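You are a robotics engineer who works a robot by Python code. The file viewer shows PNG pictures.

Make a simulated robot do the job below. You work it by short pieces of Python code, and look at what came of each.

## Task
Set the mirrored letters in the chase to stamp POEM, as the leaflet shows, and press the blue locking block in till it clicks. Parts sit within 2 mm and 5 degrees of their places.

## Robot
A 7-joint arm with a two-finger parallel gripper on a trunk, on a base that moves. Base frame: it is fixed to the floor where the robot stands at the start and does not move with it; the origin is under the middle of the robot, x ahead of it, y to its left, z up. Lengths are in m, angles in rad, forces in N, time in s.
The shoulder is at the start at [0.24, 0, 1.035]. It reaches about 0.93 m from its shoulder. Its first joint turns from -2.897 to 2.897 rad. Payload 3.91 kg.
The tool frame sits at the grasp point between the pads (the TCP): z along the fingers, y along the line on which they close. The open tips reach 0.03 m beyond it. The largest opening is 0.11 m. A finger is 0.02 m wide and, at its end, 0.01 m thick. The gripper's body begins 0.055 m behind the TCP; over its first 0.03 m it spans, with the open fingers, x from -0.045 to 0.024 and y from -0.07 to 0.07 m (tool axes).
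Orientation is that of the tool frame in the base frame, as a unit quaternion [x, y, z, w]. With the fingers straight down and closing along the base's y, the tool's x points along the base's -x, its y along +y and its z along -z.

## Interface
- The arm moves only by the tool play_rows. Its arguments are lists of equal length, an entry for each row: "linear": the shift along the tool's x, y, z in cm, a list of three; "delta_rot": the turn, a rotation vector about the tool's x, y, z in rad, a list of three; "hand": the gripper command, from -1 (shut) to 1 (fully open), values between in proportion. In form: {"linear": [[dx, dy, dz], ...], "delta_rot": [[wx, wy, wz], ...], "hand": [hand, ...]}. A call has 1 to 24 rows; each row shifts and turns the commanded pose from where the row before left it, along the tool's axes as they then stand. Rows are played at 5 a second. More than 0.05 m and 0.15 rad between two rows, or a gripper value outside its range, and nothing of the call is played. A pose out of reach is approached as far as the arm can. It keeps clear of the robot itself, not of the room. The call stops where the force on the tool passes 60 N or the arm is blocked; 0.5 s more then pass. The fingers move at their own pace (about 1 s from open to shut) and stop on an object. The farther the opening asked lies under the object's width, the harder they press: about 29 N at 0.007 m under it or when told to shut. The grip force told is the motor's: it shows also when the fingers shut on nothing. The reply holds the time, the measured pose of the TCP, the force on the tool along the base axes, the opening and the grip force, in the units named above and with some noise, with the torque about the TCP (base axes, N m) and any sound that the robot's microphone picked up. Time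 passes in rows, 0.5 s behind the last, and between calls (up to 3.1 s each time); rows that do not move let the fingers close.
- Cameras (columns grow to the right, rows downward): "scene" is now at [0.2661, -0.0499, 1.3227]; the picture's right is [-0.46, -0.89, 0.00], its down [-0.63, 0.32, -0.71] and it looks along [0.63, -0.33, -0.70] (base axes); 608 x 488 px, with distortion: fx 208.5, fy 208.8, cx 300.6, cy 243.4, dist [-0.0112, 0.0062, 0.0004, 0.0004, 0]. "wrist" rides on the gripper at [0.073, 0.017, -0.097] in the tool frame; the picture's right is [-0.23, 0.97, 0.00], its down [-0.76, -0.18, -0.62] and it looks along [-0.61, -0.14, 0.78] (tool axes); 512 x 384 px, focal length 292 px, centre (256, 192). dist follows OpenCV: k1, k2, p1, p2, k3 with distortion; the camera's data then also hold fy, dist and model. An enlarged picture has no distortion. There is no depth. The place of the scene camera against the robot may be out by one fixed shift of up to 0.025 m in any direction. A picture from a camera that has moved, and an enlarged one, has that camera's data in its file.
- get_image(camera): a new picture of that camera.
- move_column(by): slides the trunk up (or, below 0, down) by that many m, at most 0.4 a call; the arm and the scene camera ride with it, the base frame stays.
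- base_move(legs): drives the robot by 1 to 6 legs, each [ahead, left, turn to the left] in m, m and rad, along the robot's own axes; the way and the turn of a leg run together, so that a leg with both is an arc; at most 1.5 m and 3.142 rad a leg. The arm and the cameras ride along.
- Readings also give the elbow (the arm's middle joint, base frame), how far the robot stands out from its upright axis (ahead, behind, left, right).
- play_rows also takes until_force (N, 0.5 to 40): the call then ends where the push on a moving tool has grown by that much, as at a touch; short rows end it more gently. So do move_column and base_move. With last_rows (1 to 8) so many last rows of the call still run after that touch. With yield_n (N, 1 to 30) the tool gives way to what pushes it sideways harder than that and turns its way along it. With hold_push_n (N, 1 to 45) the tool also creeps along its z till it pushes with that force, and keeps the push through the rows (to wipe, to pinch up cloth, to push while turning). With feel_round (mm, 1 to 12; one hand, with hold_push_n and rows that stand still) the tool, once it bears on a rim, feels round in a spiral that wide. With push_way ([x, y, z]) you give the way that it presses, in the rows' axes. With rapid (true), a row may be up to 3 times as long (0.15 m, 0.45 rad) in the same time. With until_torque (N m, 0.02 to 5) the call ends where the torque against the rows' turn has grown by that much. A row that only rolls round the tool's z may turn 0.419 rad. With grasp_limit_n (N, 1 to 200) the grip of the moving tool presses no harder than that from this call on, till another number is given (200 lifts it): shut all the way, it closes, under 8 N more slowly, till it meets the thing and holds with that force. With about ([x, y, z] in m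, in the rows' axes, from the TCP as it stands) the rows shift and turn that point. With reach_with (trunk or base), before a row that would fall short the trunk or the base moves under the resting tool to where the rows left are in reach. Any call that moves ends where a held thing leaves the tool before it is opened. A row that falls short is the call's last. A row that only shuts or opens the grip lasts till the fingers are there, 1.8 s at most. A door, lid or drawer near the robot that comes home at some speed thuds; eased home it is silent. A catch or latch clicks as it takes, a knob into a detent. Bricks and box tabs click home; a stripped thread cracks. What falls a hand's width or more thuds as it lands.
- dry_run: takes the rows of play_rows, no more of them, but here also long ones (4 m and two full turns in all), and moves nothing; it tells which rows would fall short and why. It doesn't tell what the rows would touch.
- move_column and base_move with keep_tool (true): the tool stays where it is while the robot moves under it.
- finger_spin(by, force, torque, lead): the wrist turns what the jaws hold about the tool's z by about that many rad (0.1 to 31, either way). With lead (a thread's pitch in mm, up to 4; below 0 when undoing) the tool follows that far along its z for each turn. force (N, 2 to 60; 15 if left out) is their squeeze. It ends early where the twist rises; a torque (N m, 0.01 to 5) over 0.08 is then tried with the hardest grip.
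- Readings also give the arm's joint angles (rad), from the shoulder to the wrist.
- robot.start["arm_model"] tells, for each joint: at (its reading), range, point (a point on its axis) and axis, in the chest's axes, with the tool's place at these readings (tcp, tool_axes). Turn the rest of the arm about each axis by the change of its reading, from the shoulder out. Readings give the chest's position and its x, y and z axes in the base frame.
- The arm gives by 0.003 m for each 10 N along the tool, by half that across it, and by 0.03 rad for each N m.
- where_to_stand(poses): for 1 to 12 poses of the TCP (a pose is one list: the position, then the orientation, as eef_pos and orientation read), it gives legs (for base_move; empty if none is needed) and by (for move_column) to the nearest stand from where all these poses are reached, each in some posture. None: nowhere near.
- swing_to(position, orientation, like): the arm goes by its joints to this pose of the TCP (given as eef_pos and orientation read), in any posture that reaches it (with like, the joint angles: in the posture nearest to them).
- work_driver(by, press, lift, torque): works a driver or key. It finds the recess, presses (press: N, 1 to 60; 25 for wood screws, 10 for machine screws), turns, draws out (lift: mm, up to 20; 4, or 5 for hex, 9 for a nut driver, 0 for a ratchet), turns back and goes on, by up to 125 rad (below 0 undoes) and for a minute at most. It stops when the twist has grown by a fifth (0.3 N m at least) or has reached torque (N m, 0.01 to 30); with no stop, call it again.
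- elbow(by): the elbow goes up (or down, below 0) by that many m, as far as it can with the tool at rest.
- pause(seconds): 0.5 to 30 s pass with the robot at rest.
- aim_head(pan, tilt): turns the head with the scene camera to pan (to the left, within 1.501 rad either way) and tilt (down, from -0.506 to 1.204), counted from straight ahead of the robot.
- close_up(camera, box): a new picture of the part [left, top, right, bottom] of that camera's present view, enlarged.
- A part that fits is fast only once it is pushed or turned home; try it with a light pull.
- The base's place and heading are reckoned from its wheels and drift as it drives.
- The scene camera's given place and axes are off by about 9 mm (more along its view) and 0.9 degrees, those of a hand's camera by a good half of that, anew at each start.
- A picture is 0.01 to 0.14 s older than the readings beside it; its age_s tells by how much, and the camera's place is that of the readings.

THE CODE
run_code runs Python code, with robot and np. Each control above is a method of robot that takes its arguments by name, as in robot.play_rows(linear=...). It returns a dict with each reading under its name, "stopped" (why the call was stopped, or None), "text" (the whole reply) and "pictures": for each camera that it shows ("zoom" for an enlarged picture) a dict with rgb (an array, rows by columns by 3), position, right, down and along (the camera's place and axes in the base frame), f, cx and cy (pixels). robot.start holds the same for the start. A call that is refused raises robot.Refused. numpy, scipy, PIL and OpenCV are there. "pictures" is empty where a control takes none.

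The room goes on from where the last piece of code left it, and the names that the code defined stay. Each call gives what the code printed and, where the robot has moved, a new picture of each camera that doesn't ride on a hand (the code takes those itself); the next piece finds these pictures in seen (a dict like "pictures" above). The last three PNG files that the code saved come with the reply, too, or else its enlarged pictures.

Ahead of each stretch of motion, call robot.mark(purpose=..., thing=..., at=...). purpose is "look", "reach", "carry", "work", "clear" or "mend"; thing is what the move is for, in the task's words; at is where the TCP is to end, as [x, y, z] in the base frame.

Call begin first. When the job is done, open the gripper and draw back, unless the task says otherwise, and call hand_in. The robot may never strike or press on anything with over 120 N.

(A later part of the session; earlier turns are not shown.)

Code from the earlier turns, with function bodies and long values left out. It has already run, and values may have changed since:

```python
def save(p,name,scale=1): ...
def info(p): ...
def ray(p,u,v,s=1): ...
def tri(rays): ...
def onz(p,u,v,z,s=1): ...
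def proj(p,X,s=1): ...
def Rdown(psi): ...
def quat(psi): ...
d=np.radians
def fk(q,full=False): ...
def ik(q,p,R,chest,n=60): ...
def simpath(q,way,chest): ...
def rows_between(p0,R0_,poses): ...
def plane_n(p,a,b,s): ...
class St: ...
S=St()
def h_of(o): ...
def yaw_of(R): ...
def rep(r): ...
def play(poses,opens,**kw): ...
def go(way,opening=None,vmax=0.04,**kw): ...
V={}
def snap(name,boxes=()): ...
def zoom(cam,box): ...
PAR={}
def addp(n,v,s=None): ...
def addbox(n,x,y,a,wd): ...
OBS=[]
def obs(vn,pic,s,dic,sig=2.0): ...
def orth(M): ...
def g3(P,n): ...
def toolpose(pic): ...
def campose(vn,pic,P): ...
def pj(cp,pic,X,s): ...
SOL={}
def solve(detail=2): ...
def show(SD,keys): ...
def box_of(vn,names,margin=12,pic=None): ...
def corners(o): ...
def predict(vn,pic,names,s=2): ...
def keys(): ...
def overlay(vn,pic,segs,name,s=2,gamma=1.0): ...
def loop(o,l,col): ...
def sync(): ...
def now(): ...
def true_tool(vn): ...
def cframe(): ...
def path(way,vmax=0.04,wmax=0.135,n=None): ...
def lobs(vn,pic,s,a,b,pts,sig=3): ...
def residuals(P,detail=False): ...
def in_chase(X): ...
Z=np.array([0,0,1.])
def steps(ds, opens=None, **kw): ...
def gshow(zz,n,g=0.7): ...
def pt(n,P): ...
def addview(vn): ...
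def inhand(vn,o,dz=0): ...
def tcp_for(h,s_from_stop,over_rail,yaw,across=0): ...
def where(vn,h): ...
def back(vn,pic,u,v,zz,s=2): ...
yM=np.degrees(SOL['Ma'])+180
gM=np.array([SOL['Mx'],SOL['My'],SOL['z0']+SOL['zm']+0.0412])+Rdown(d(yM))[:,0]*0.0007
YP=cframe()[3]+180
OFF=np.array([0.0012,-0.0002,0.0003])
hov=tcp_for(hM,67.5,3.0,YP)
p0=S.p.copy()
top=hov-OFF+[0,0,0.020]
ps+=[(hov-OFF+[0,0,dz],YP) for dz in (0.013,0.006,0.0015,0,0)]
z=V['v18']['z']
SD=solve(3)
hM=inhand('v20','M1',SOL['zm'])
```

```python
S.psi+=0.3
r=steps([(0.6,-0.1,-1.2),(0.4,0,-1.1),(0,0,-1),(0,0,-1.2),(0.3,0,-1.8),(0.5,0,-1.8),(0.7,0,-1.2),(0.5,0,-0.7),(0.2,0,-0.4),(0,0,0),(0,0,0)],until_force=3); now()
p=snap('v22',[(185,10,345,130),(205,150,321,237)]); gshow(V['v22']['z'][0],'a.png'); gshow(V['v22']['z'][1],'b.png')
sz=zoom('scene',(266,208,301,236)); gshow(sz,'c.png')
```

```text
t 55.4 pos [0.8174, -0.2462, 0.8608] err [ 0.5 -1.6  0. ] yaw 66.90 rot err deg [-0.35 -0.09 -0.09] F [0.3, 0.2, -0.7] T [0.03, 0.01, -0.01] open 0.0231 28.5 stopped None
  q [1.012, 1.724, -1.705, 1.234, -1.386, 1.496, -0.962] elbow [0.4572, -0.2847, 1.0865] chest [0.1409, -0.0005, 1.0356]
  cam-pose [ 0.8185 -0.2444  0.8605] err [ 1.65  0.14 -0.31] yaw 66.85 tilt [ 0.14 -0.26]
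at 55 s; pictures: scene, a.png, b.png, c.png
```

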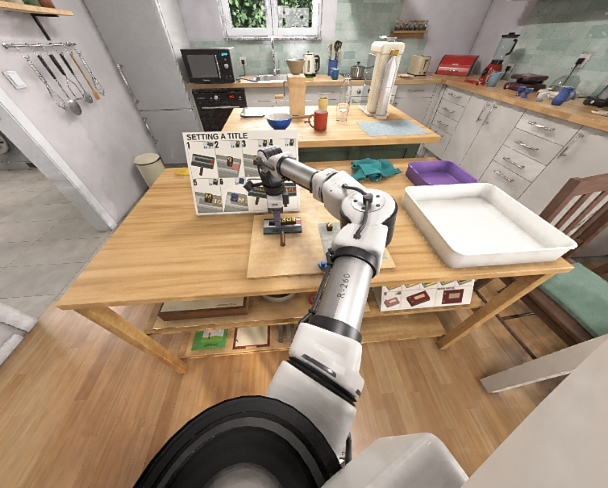

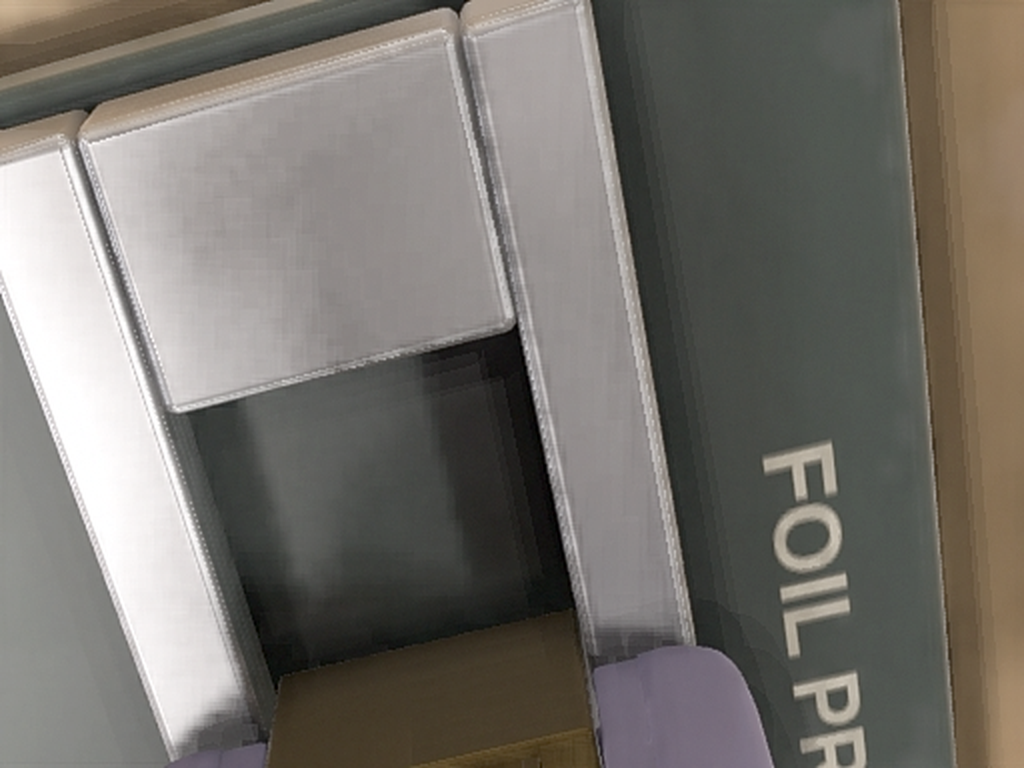

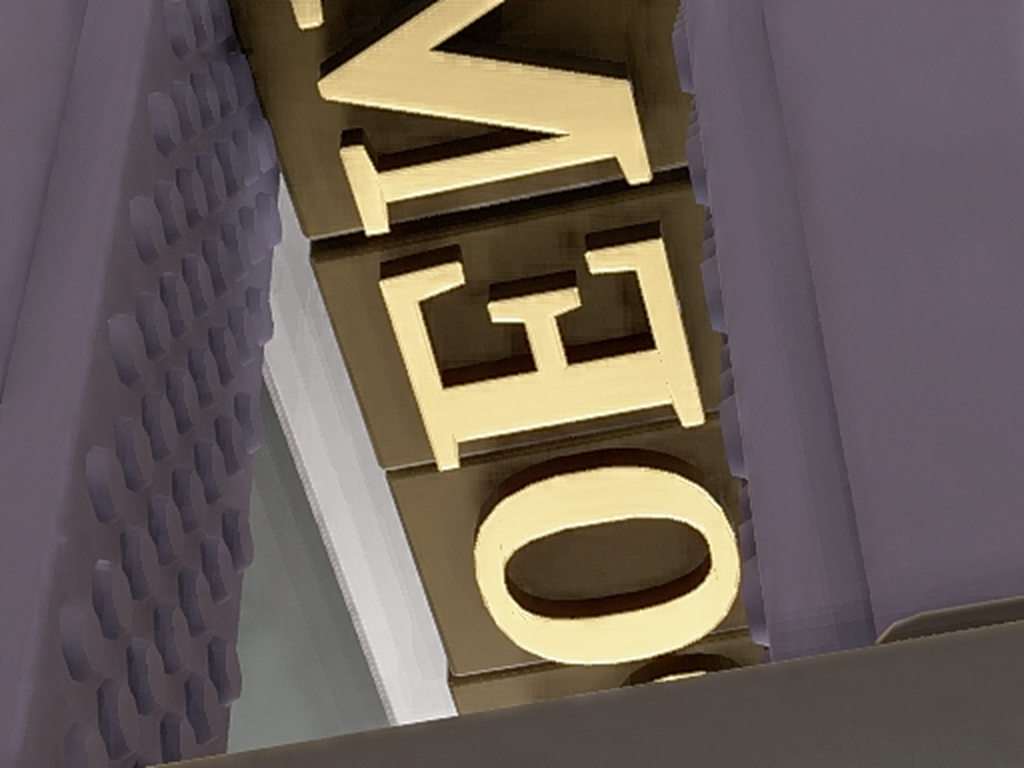

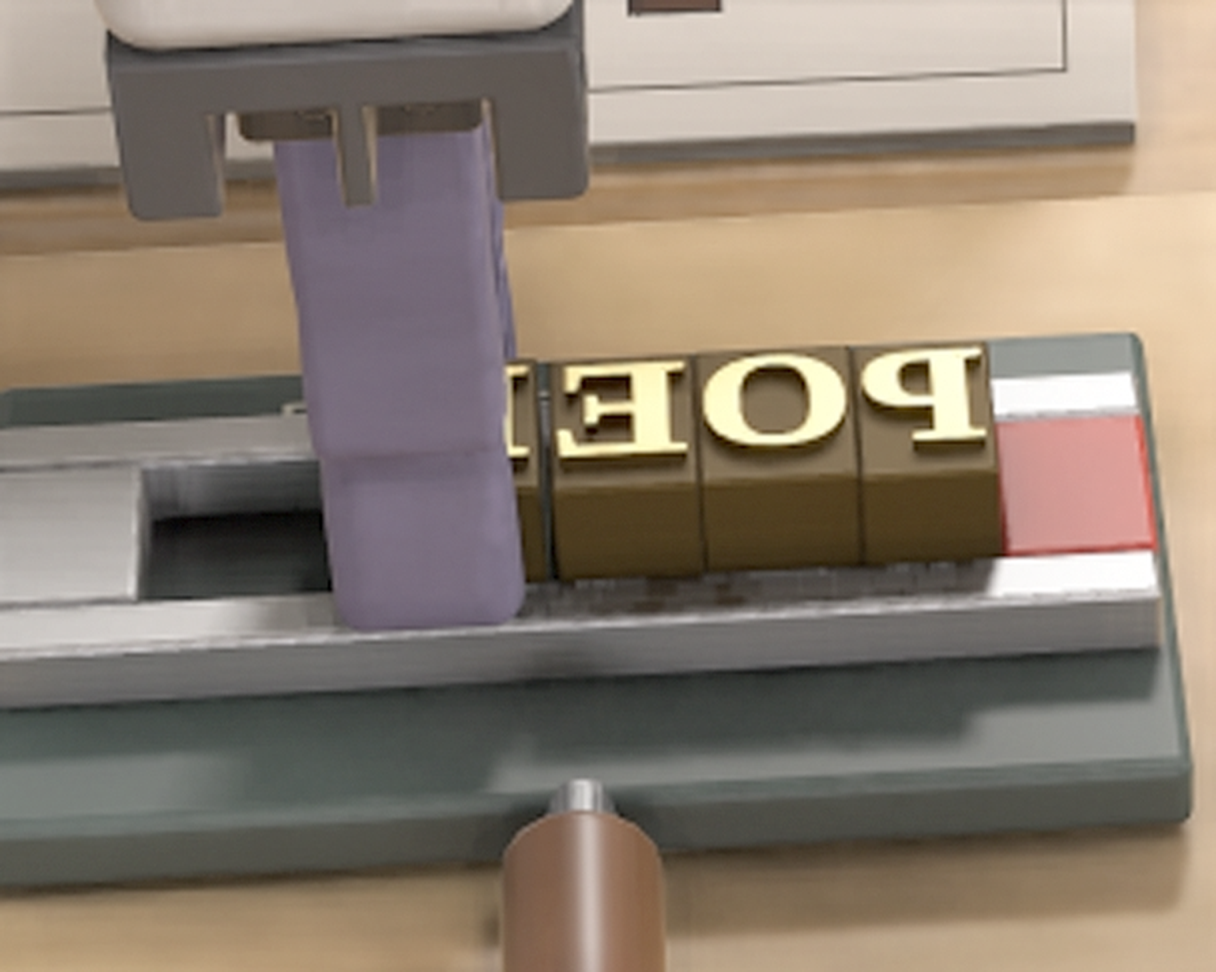

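```python
z=V['v22']['z']
lobs('v22',z[0],2,'C.tfl','C.tfr',[(517,330),(575,610)])
lobs('v22',z[0],2,'C.ofl','C.ofr',[(597,30),(696,645)])
lobs('v22',z[0],2,'C.onl','C.onr',[(0,304),(167,758)])
lobs('v22',z[0],2,'C.tnl','C.tfl',[(185,413),(506,331)],3)
obs('v22',z[1],2,{'O2.tnr':(452,676),'E2.tnr':(386,470),'E2.tnl':(311,260)},3)
SD=solve(3); w_=where('v22',hM)
du=float(np.clip(w_[0]-63.3,0,1.5)); print(du)
r=steps([(du*.5,0,0),(du*.5,0,-0.2),(0,0,-0.3),(0,0,0),(0,0,0)],until_force=2.5); now()
p=snap('v23',[(185,10,345,130),(205,150,321,237)]); gshow(V['v23']['z'][1],'b.png')
sz=zoom('scene',(266,208,301,236)); gshow(sz,'c.png')
```

```text
v0 B.knob [6.9 2.3]
s1 M.tnl [ 6.8 -0.9]
rms 0.5258153926546506
foot: from stop, across, over rail [64.17  0.29 -8.2 ] yaw rel 0.13 true-cmd [ 1.4128 -0.4119 -0.3853]
0.8700000000000045
t 56.4 pos [0.8172, -0.2467, 0.8606] err [ 0.7 -1.3  0.3] yaw 66.90 rot err deg [-0.35 -0.09 -0.09] F [-0.7, 0.2, -1.0] T [-0.01, 0.0, -0.04] open 0.0231 28.5 stopped stopped in row 2: the force on the tool changed by as much as was asked; the commanded pose now lies on the row's line, as far along as the tool got
  q [1.012, 1.724, -1.705, 1.234, -1.386, 1.496, -0.963] elbow [0.4572, -0.2847, 1.0865] chest [0.1409, -0.0005, 1.0356]
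  cam-pose [ 0.8184 -0.2449  0.8604] err [1.86 0.47 0.09] yaw 66.85 tilt [ 0.12 -0.25]
at 56 s; pictures: scene, b.png, c.png
```

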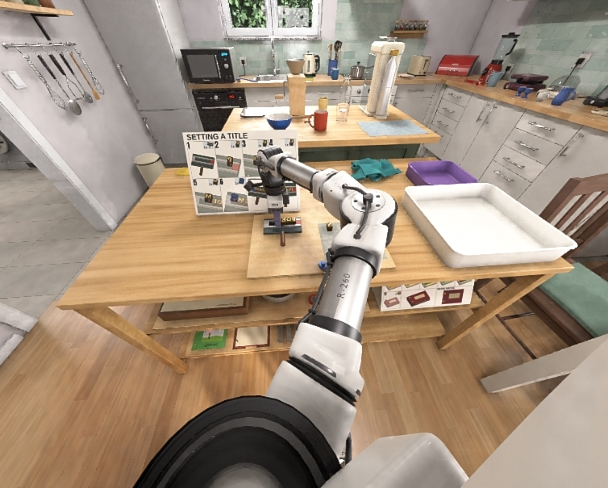

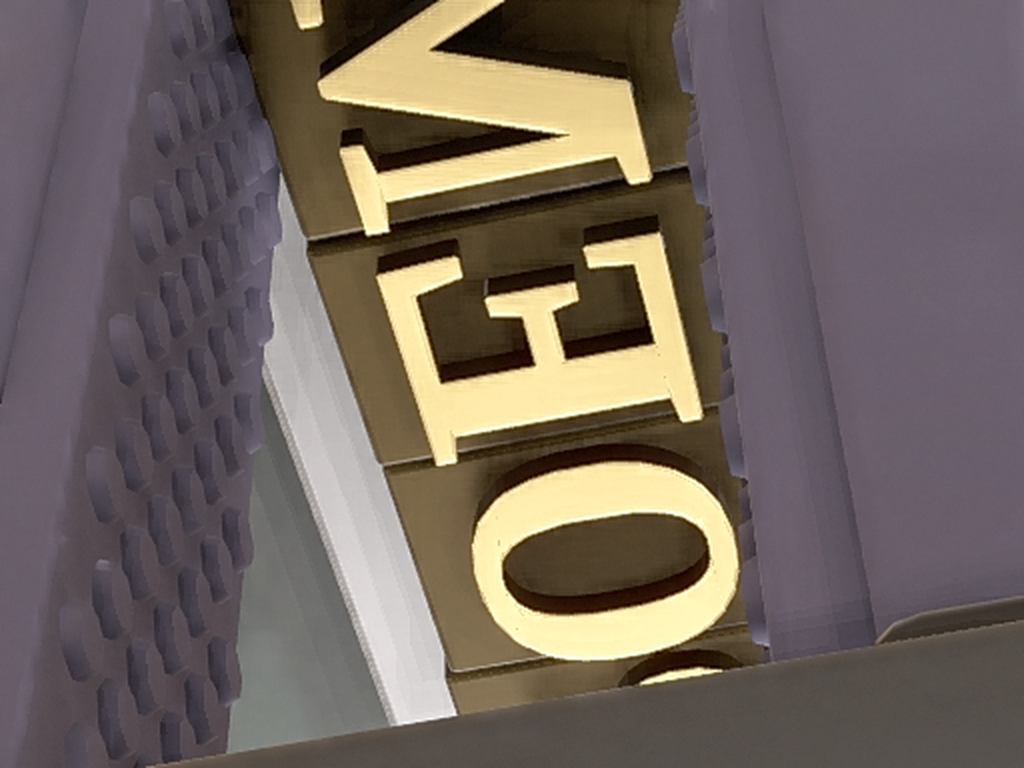

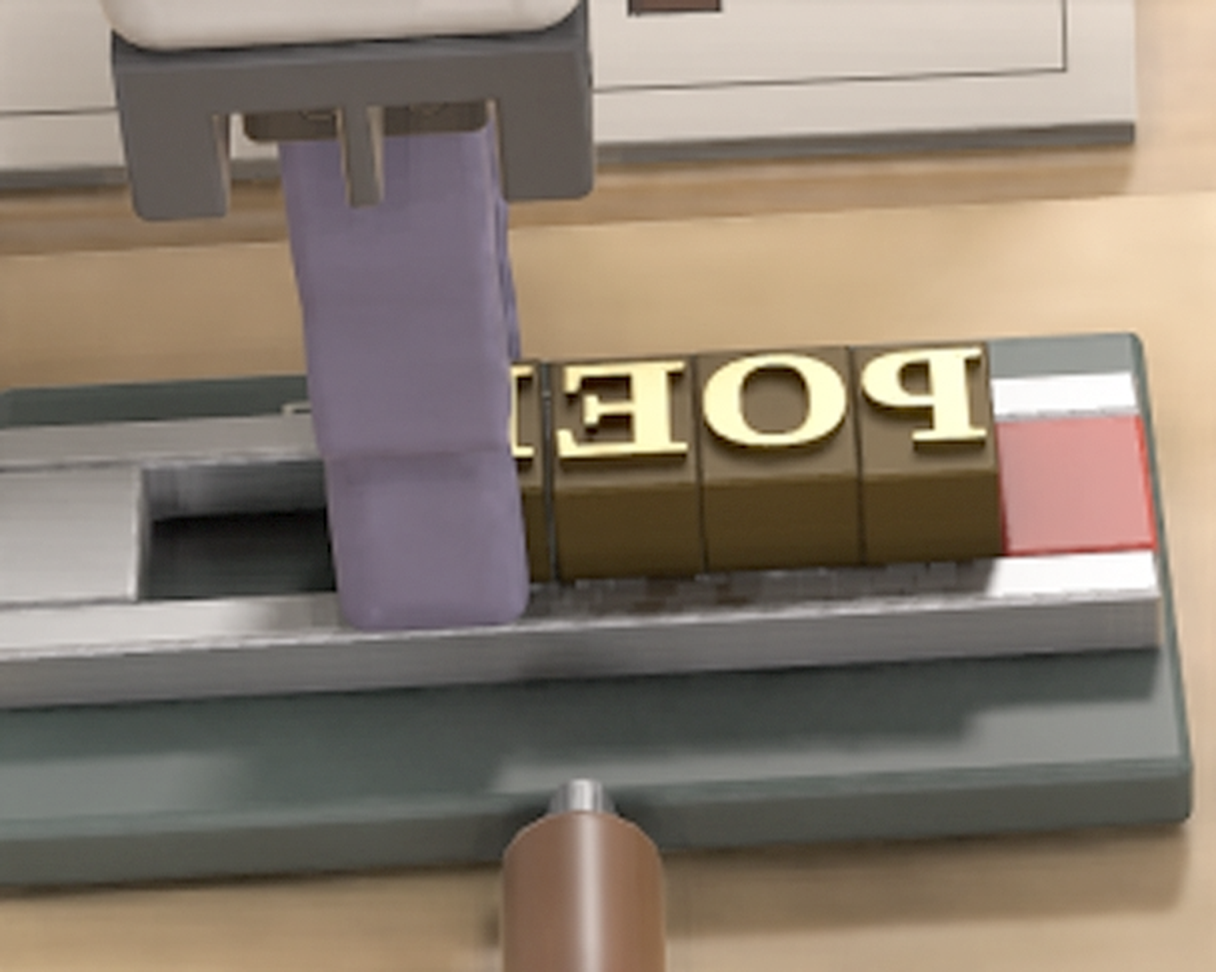

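```python
C0,U,Vv,CA=cframe(); S.p=S.p-U*0.0004+Z*0.00045
r=steps([(0.5,0,-0.2),(0,0,-0.1)])
robot.mark(purpose='clear',thing='letter M',at=(S.p+[0,0,0.025]).tolist())
r=steps([(0,0,0),(0,0,4),(0,0,10),(0,0,11)],opens=[0.034,0.034,0.034,0.034]); now()
p=snap('v24',[(175,0,375,150),(205,120,335,218)]); gshow(V['v24']['z'][0],'a.png')
OFF=np.array([0.0008,0.0008,-0.0008])
yB=np.degrees(SOL['Ba'])+180
gB=np.array([SOL['Bx'],SOL['By'],SOL['z0']+0.0425])+Rdown(d(yB))[:,0]*0.0025
robot.mark(purpose='reach',thing='blue locking block',at=gB.tolist())
ps=path([((S.p+gB)/2*[1,1,0]+[0,0,0.897],76),(gB-OFF+[0,0,0.024],yB)],vmax=0.035); ps+=[ps[-1]]
r=play(ps,[0.032]*len(ps)); now()
p=snap('v25'); V['v25']['z']=[zoom('wrist',box_of('v25',corners('B')+['B.knob']))]; gshow(V['v25']['z'][0],'b.png',0.8); predict('v25',V['v25']['z'][0],corners('B')+['B.knob'])
sz25=zoom('scene',(266,208,301,236)); gshow(sz25,'c.png')
```

```text
t 56.8 pos [0.8172, -0.2467, 0.8606] err [ 0.7 -1.2  0.2] yaw 66.90 rot err deg [-0.35 -0.09 -0.09] F [-1.1, -0.1, -2.3] T [0.01, 0.0, 0.0] open 0.0231 28.4 stopped None
  q [1.012, 1.724, -1.705, 1.234, -1.386, 1.496, -0.963] elbow [0.4572, -0.2847, 1.0865] chest [0.1409, -0.0005, 1.0356]
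t 58.5 pos [0.8192, -0.2478, 0.8848] err [ 2.7 -2.3 -0.6] yaw 66.90 rot err deg [-0.29 -0.19 -0.09] F [0.1, 0.2, -1.2] T [-0.01, -0.01, 0.03] open 0.0344 0.2 stopped None
  q [1.011, 1.754, -1.684, 1.218, -1.363, 1.529, -0.974] elbow [0.4578, -0.2824, 1.0996] chest [0.1408, -0.0005, 1.0356]
  cam-pose [ 0.8181 -0.2486  0.8846] err [ 1.59 -3.18 -0.83] yaw 66.89 tilt [ 0.09 -0.26]
t 60.5 pos [0.5851, -0.2909, 0.876] err [2.5 1.  0.8] yaw 84.57 rot err deg [ 0.06 -0.41 -0.4 ] F [0.3, 0.0, 0.2] T [-0.04, 0.0, -0.01] open 0.0322 0.0 stopped None
  q [1.7, 1.785, -1.592, 1.983, -1.382, 1.463, -1.208] elbow [0.2299, -0.3527, 1.1127] chest [0.1408, -0.0005, 1.0357]
  cam-pose [ 0.5854 -0.2909  0.8758] err [2.75 1.04 0.55] yaw 84.67 tilt [ 0.35 -0.03]
{'B.tnl': (269, 302), 'B.tnr': (377, 646), 'B.tfl': (694, 199), 'B.tfr': (772, 558), 'B.bnl': (281, 230), 'B.bnr': (384, 564), 'B.bfl': (686, 131), 'B.bfr': (761, 479), 'B.knob': (528, 520)}
at 61 s; pictures: scene, a.png, b.png, c.png
```

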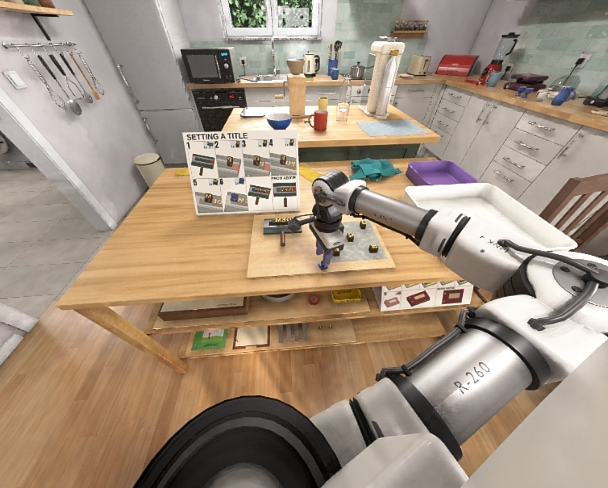

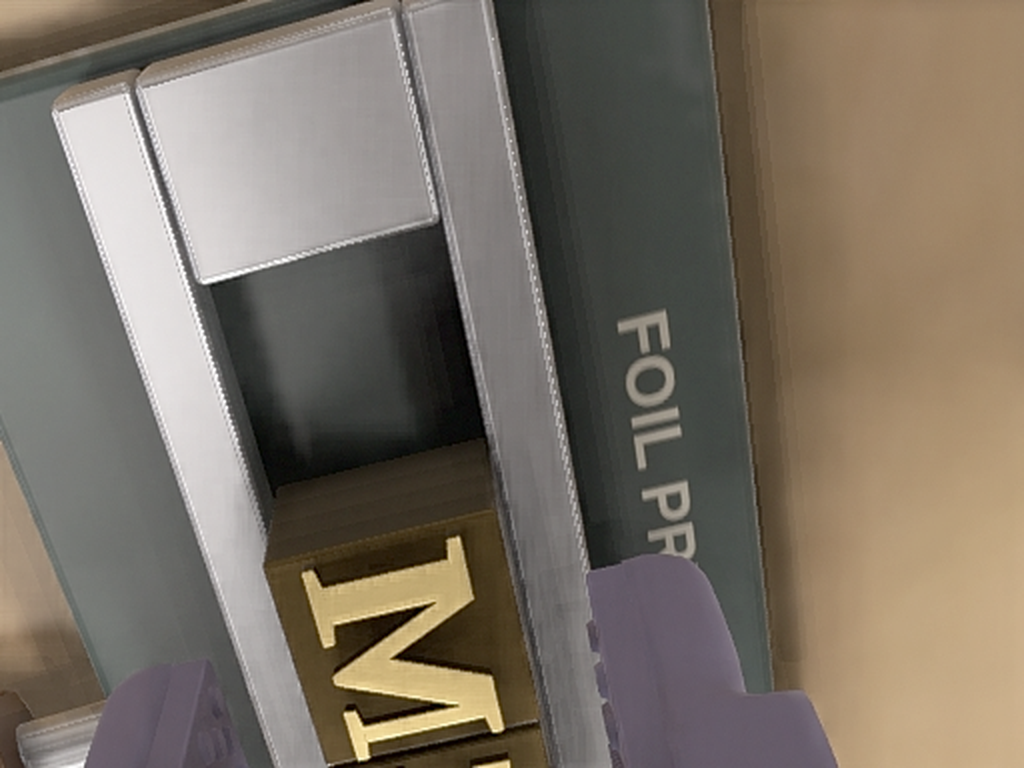

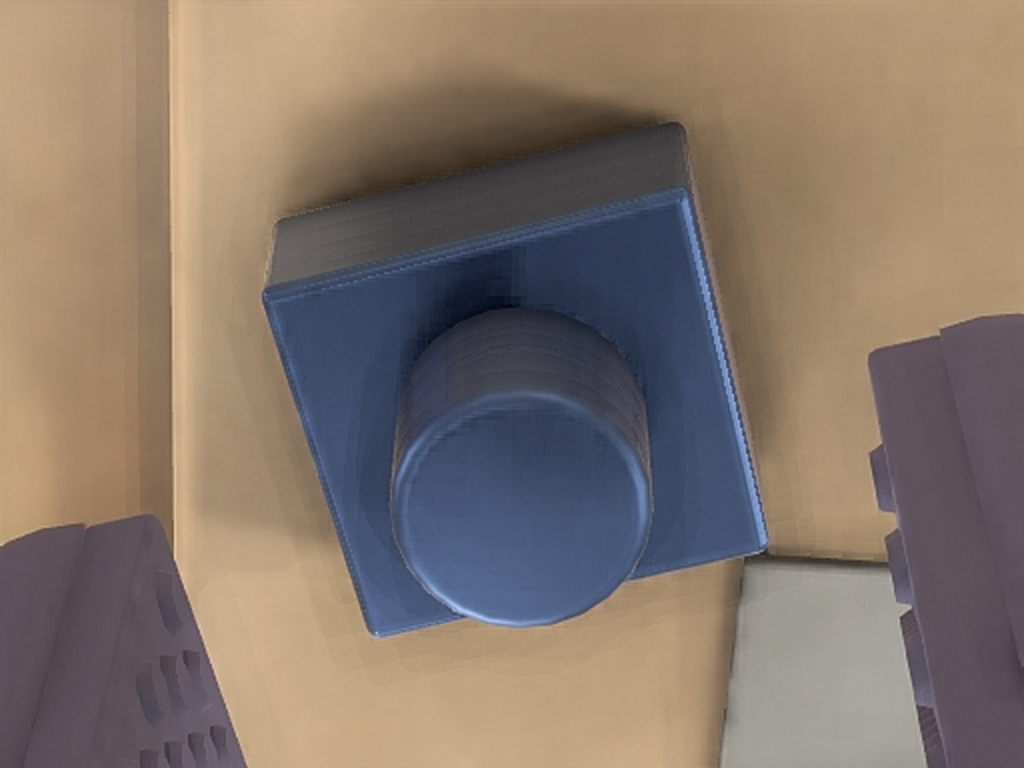

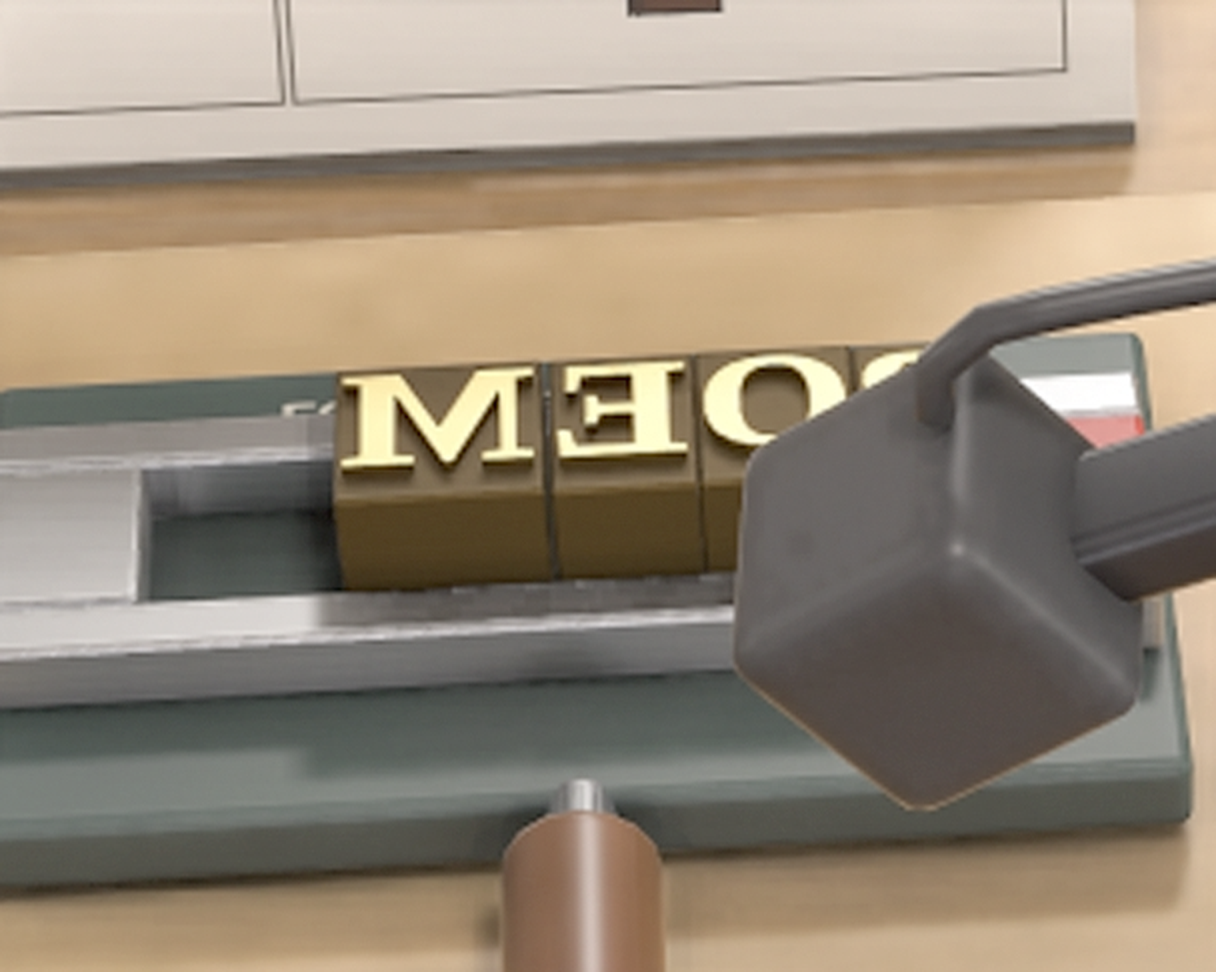

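```python
z=V['v24']['z'][0]
addbox('M2',0.817,-0.247,-113.3,0.02343); PAR['M2w']=[0.02343,0.0001]; addp('M2z',-0.0008,0.0002)
obs('v24',z,2,{'M2.tnl':(264,565),'M2.tfl':(497,508),'M2.bnl':(277,490),'M2.tfr':(540,721),'C.onl':(51,110)},3)
lobs('v24',z,2,'C.tfl','C.tfr',[(441,222),(486,438)]); lobs('v24',z,2,'C.ofl','C.ofr',[(495,10),(590,570)]); lobs('v24',z,2,'C.onl','C.onr',[(58,135),(272,767)]); lobs('v24',z,2,'C.tnl','C.tfl',[(208,285),(433,224)],3)
obs('v25',V['v25']['z'][0],2,{'B.tnl':(261,293),'B.tnr':(372,639),'B.tfl':(689,189),'B.tfr':(769,551),'B.bnl':(275,221),'B.bfl':(682,120),'B.knob':(523,510),'pt.matnl':(746,559)},3)
SD=solve(3); show(SD,[k for k in keys() if k[0] in 'B' or k[:2]=='M2']); print('M',in_chase([SOL['M2x'],SOL['M2y'],0]),'slot',SOL['Cw'])
tp,Rt=true_tool('v25'); print('true-cmd',(tp-S.p)*1000,yaw_of(Rt)-S.psi)
yB=np.degrees(SOL['Ba'])+180
gB=np.array([SOL['Bx'],SOL['By'],SOL['z0']+0.0425])+Rdown(d(yB))[:,0]*0.0025
print('to go',(gB-tp)*1000)
```

```text
v0 B.knob [7.  2.4]
s1 M.tnl [ 6.8 -0.8]
rms 0.5225307691055647
Bx 583.16±0.28; By -293.49±0.30; Ba -95.04±0.18; Bw 21.58±0.09; Bd 23.58±0.10; BH 10.33±0.15; BK 20.91±0.21; M2x 817.53±0.30; M2y -247.00±0.33; M2a -112.99±0.64; M2w 23.44±0.10; M2z -0.79±0.20
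M [  63.73    0.34 -828.29] slot 0.09891333052176934
true-cmd [2.8145 0.5934 0.631 ] -0.30286880152353035
to go [ -2.0513   0.3222 -25.4349]
at 61 s; pictures: none, as the robot has not moved
```

```python
OFF=np.array([0.0022,0.0006,0.0005])
robot.mark(purpose='reach',thing='blue locking block',at=gB.tolist())
ps=path([(gB-OFF,yB+0.2)],vmax=0.010)
r=play(ps+[ps[-1]]*3,[0.032]*(len(ps)-1)+[0.028]+[0.004]*3); now()
p=snap('v26',[(200,90,320,180)]); gshow(V['v26']['z'][0],'a.png',0.8); predict('v26',V['v26']['z'][0],corners('B')+['B.knob'])
sz=zoom('scene',(306,248,341,276)); gshow(sz,'b.png',0.8)
```

```text
t 62.6 pos [0.5836, -0.2913, 0.8498] err [ 2.4  0.3 -0.1] yaw 85.06 rot err deg [ 0.08 -0.08 -0.11] F [0.1, -0.3, 0.6] T [-0.01, -0.03, -0.01] open 0.0125 23.5 stopped None
  q [1.7, 1.754, -1.639, 1.995, -1.429, 1.431, -1.208] elbow [0.231, -0.3558, 1.1005] chest [0.1408, -0.0005, 1.0357]
  cam-pose [ 0.5826 -0.2912  0.8495] err [ 1.44  0.42 -0.48] yaw 85.10 tilt [0.31 0.01]
{'B.tnl': (256, 311), 'B.tnr': (356, 625), 'B.tfl': (668, 219), 'B.tfr': (734, 548), 'B.bnl': (268, 234), 'B.bnr': (362, 538), 'B.bfl': (656, 145), 'B.bfr': (720, 463), 'B.knob': (505, 527)}
at 63 s; pictures: scene, a.png, b.png
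```

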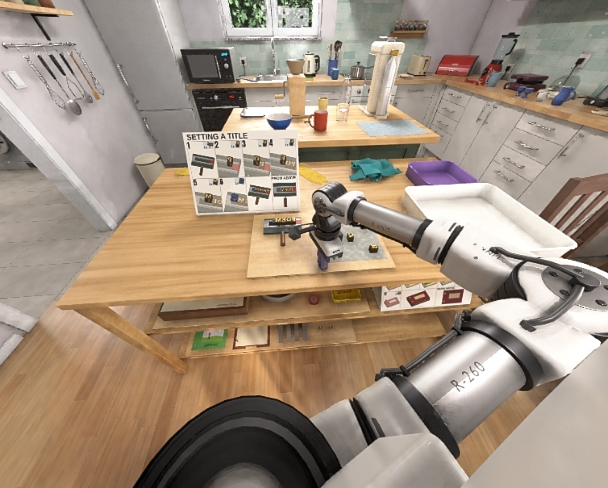

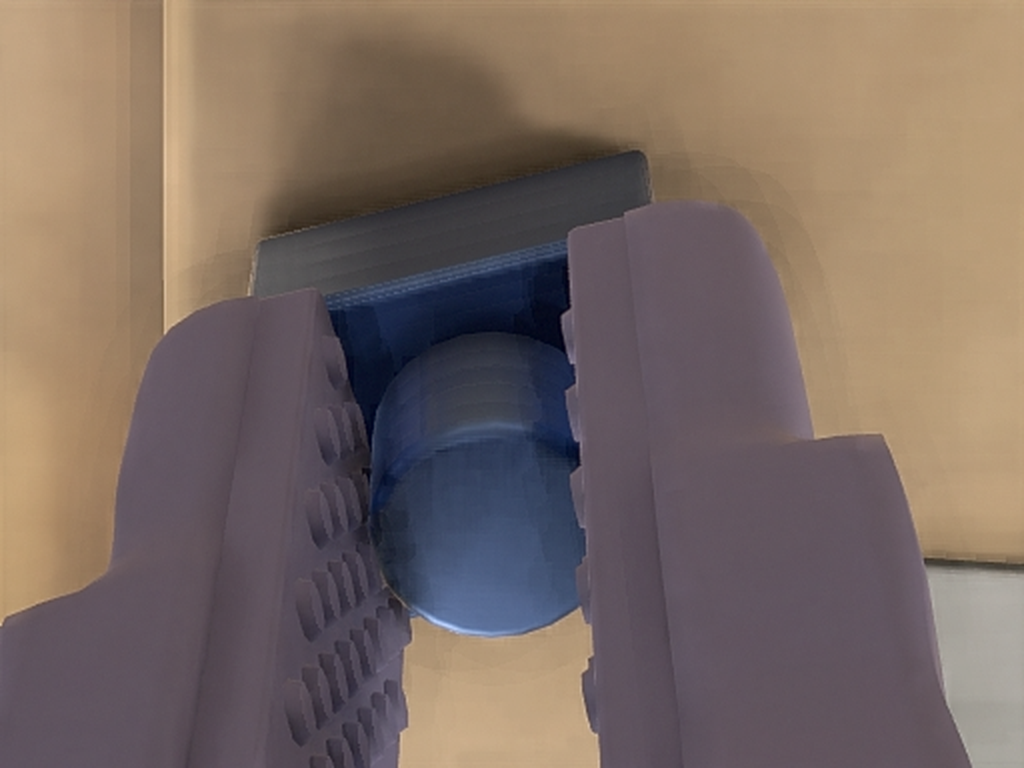

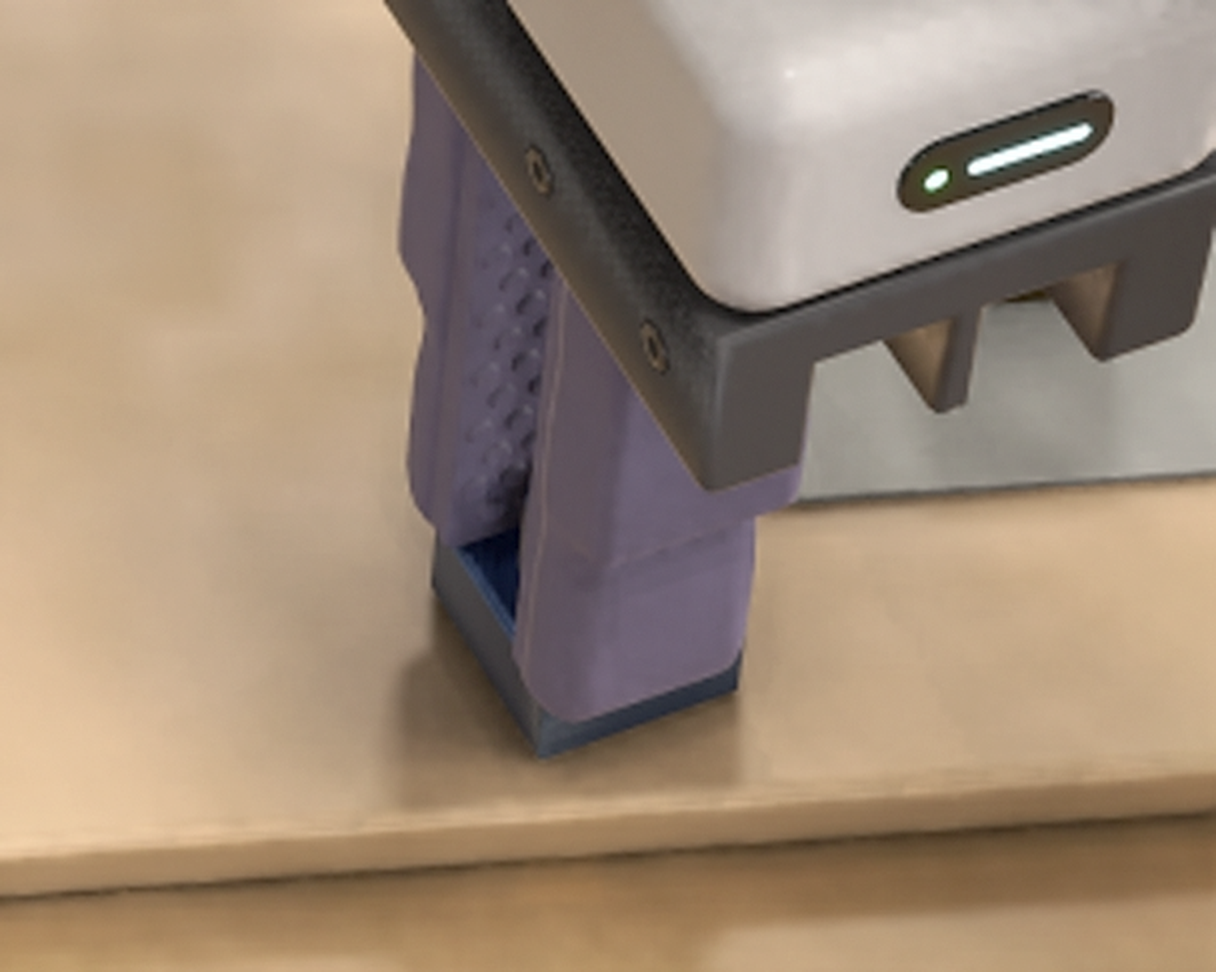

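```python
addbox('B1',SOL['Bx'],SOL['By'],-95,.0216); PAR['B1w']=[SOL['Bw'],0.0001]; addp('B1d',SOL['Bd'],0.0001); addp('B1H',SOL['BH'],0.0001)
z=V['v26']['z'][0]
obs('v26',z,2,{'B1.bnl':(258,241),'B1.bfl':(644,148),'B1.knob':(492,531),'pt.matnl':(0,0)},3); OBS.pop()
lobs('v26',z,2,'B1.tnl','B1.tfl',[(330,300),(565,245)],3)
SD=solve(3); hB=inhand('v26','B1')
YP=cframe()[3]+180+0.1
OFF=np.array([0.0014,-0.0005,0.0002])
hov=tcp_for(hB,89.8,3.0,YP)
robot.mark(purpose='carry',thing='blue locking block',at=tcp_for(hB,87.3,-8,YP).tolist())
C0,U,Vv,CA=cframe()
p0=S.p.copy(); top=hov-OFF+[0,0,0.020]-U*0.002
ps=path([(p0+[0.006,0.003,0.034],S.psi-2),((p0+top)/2*[1,1,0]+[-0.003,0.008,0.902],75),(top,YP)],vmax=0.035,wmax=0.145)
ps+=[(hov-OFF+[0,0,dz]-U*dz*0.1,YP) for dz in (0.013,0.006,0.0015,0,0)]
print(len(ps))
r=play(ps,[0.0]*len(ps)); now()
p=snap('v27',[(195,40,335,145),(205,150,321,237)]); gshow(V['v27']['z'][0],'a.png'); gshow(V['v27']['z'][1],'b.png')
predict('v27',V['v27']['z'][0],['C.tnl','C.tfl','C.onl','C.ofl']); predict('v27',V['v27']['z'][1],['M2.tnl','M2.tfl','M2.tnr'])
sz=zoom('scene',(260,208,295,236)); gshow(sz,'c.png')
```

```text
v0 B.knob [7.  2.4]
s1 M.tnl [ 6.8 -0.8]
rms 0.5212131301842342
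in hand [-2.544  -0.173  41.7348] 0.35942870075143674 true-cmd [ 1.9296  0.3554 -0.265 ]
15
t 65.7 pos [0.8284, -0.2217, 0.8751] err [ 1.1 -1.5  2.3] yaw 66.74 rot err deg [ 0.16 -0.03 -0.01] F [0.7, 0.2, -0.9] T [-0.03, 0.01, 0.0] open 0.0125 23.4 stopped None
  q [0.967, 1.744, -1.698, 1.222, -1.361, 1.511, -0.927] elbow [0.4718, -0.2722, 1.0959] chest [0.1408, -0.0005, 1.0357]
  cam-pose [ 0.8286 -0.2216  0.8736] err [ 1.33 -1.4   0.82] yaw 66.54 tilt [0.05 0.11]
{'C.tnl': (255, 563), 'C.tfl': (591, 486), 'C.onl': (65, 351), 'C.ofl': (661, 203)}
{'M2.tnl': (327, 147), 'M2.tfl': (710, 67), 'M2.tnr': (423, 434)}
at 66 s; pictures: scene, a.png, b.png, c.png
```

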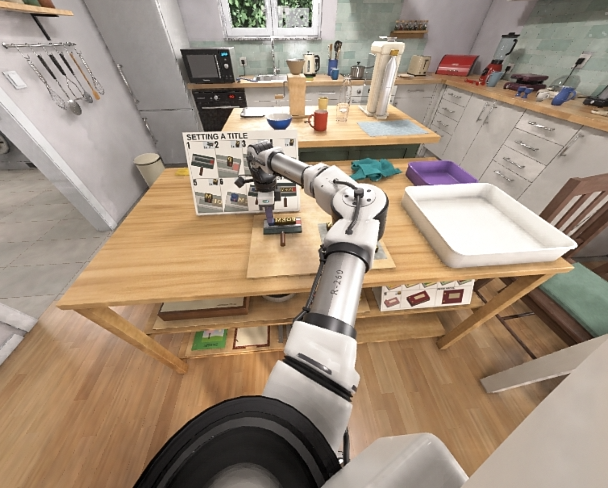

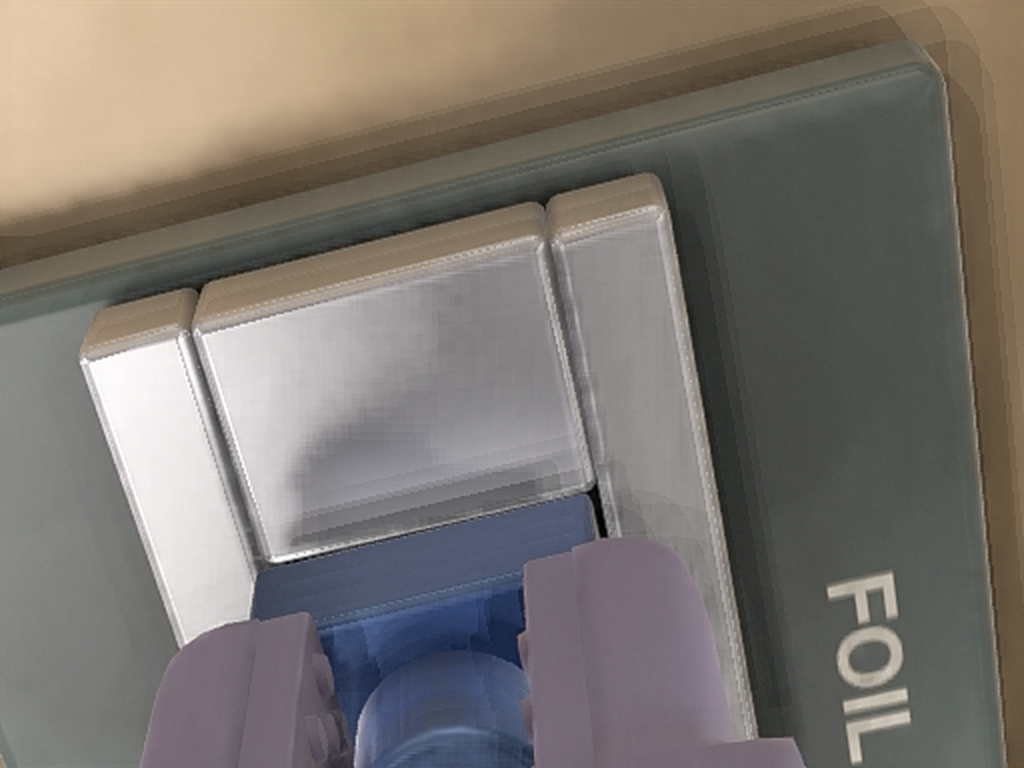

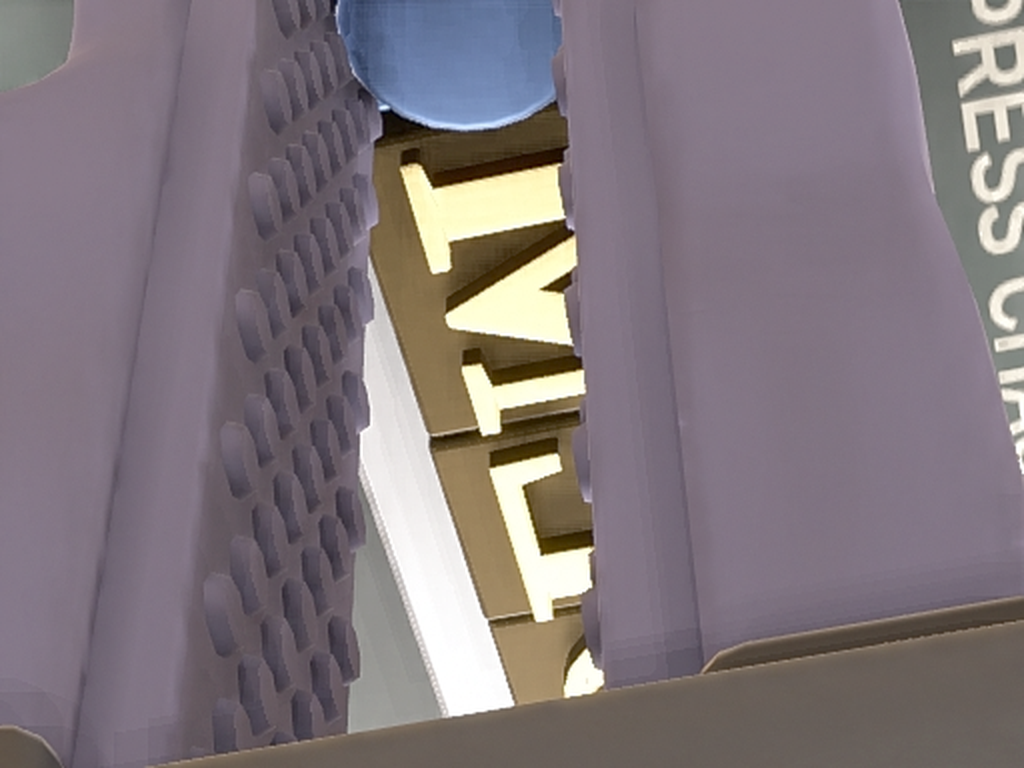

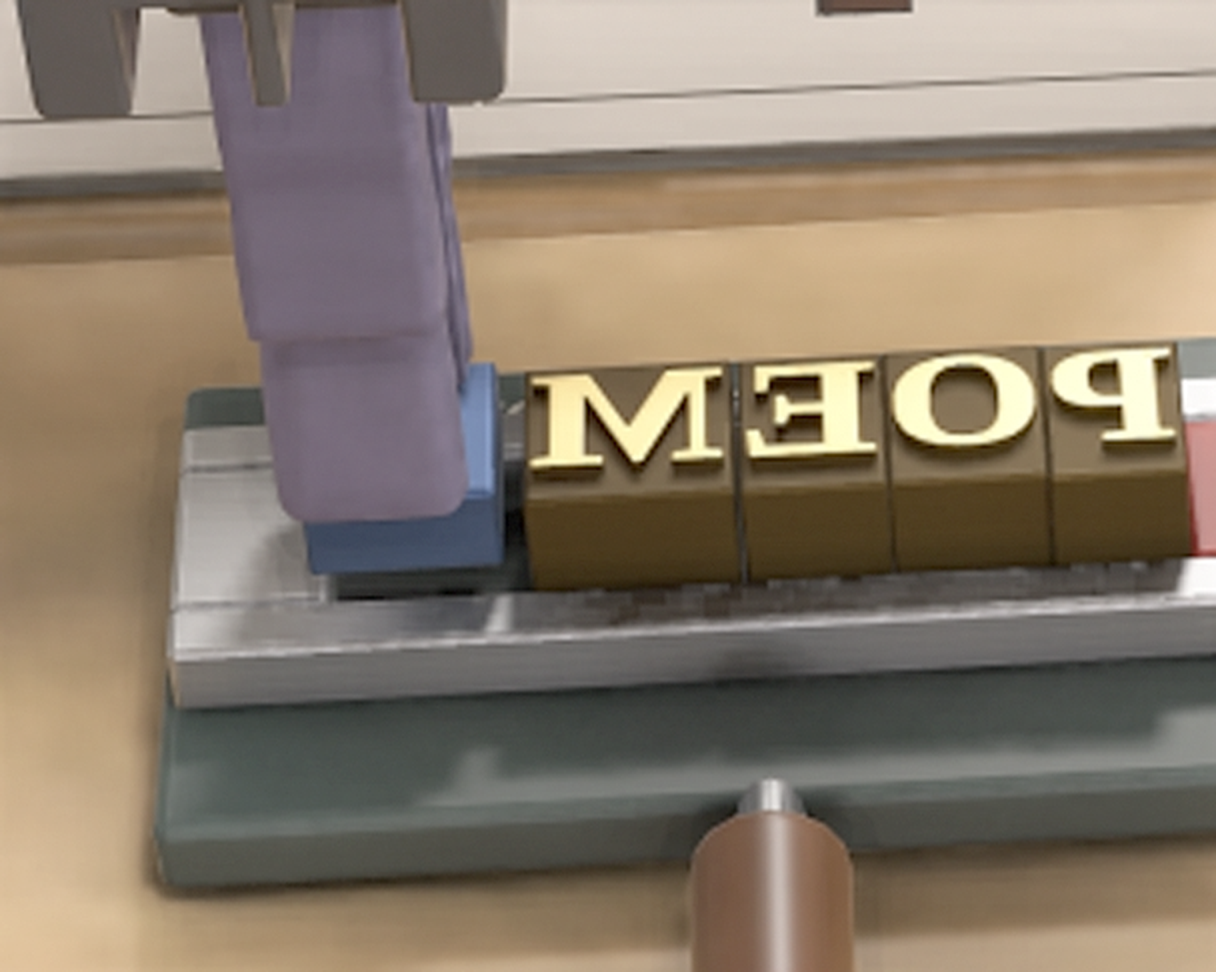

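```python
z=V['v27']['z']
lobs('v27',z[0],2,'C.tfl','C.tfr',[(598,485),(608,535)])
lobs('v27',z[0],2,'C.ofl','C.ofr',[(674,230),(758,736)])
lobs('v27',z[0],2,'C.onl','C.onr',[(88,385),(178,647)])
lobs('v27',z[0],2,'C.tnl','C.tfl',[(280,563),(588,490)],3)
obs('v27',z[0],2,{'C.onl':(78,358),'C.ofl':(669,206)},4)
lobs('v27',z[1],2,'C.onl','C.onr',[(361,474),(445,717)])
obs('v27',z[1],2,{'M2.tnr':(430,436),'E2.tnl':(432,451),'E2.tnr':(487,620)},3)
SD=solve(3); hB=inhand('v26','B1'); w_=where('v27',hB)
print('M',in_chase([SOL['M2x'],SOL['M2y'],0]),'slot',SOL['Cw'])
tp,Rt=true_tool('v27'); cp=campose('v27',z[0],SOL)
for sy in(-1,1): print(pj(cp,z[0],tp+Rt@(hB+[SOL['Bw']/2,sy*SOL['Bd']/2,0]),2))
```

```text
v0 B.knob [7.  2.4]
s1 M.tnl [ 6.8 -0.8]
rms 0.5196179471979527
in hand [-2.5337 -0.1786 41.7177] 0.3449615562007011 true-cmd [-244.1954  -71.0818  -23.1451]
foot: from stop, across, over rail [89.59 -0.24  4.06] yaw rel -0.12 true-cmd [ 1.1009 -0.759   1.2831]
M [  63.7     0.27 -828.32] slot 0.09889834331268106
[257.489  570.6995]
[589.3055 494.848 ]
at 66 s; pictures: none, as the robot has not moved
```

```python
r=steps([(1.2,0.15,-0.8),(0.9,0.1,-1.0),(0.2,0,-0.8),(0,0,0),(0,0,0)],until_force=4); now()
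p=snap('v28',[(195,40,335,145),(205,150,321,237)]); gshow(V['v28']['z'][0],'a.png')
sz=zoom('scene',(260,208,295,236)); gshow(sz,'c.png')
```

```text
t 66.9 pos [0.8287, -0.2226, 0.8694] err [ 2.1 -0.2 -0.8] yaw 66.74 rot err deg [ 0.16 -0.03 -0.01] F [-1.2, -0.4, -0.3] T [-0.02, 0.0, 0.0] open 0.0125 23.5 stopped None
  q [0.97, 1.738, -1.702, 1.223, -1.365, 1.506, -0.929] elbow [0.472, -0.2745, 1.0902] chest [0.1408, -0.0005, 1.0357]
  cam-pose [ 0.8285 -0.2236  0.8699] err [ 1.85 -1.22 -0.29] yaw 66.56 tilt [0.   0.16]
at 67 s; pictures: scene, a.png, c.png
```

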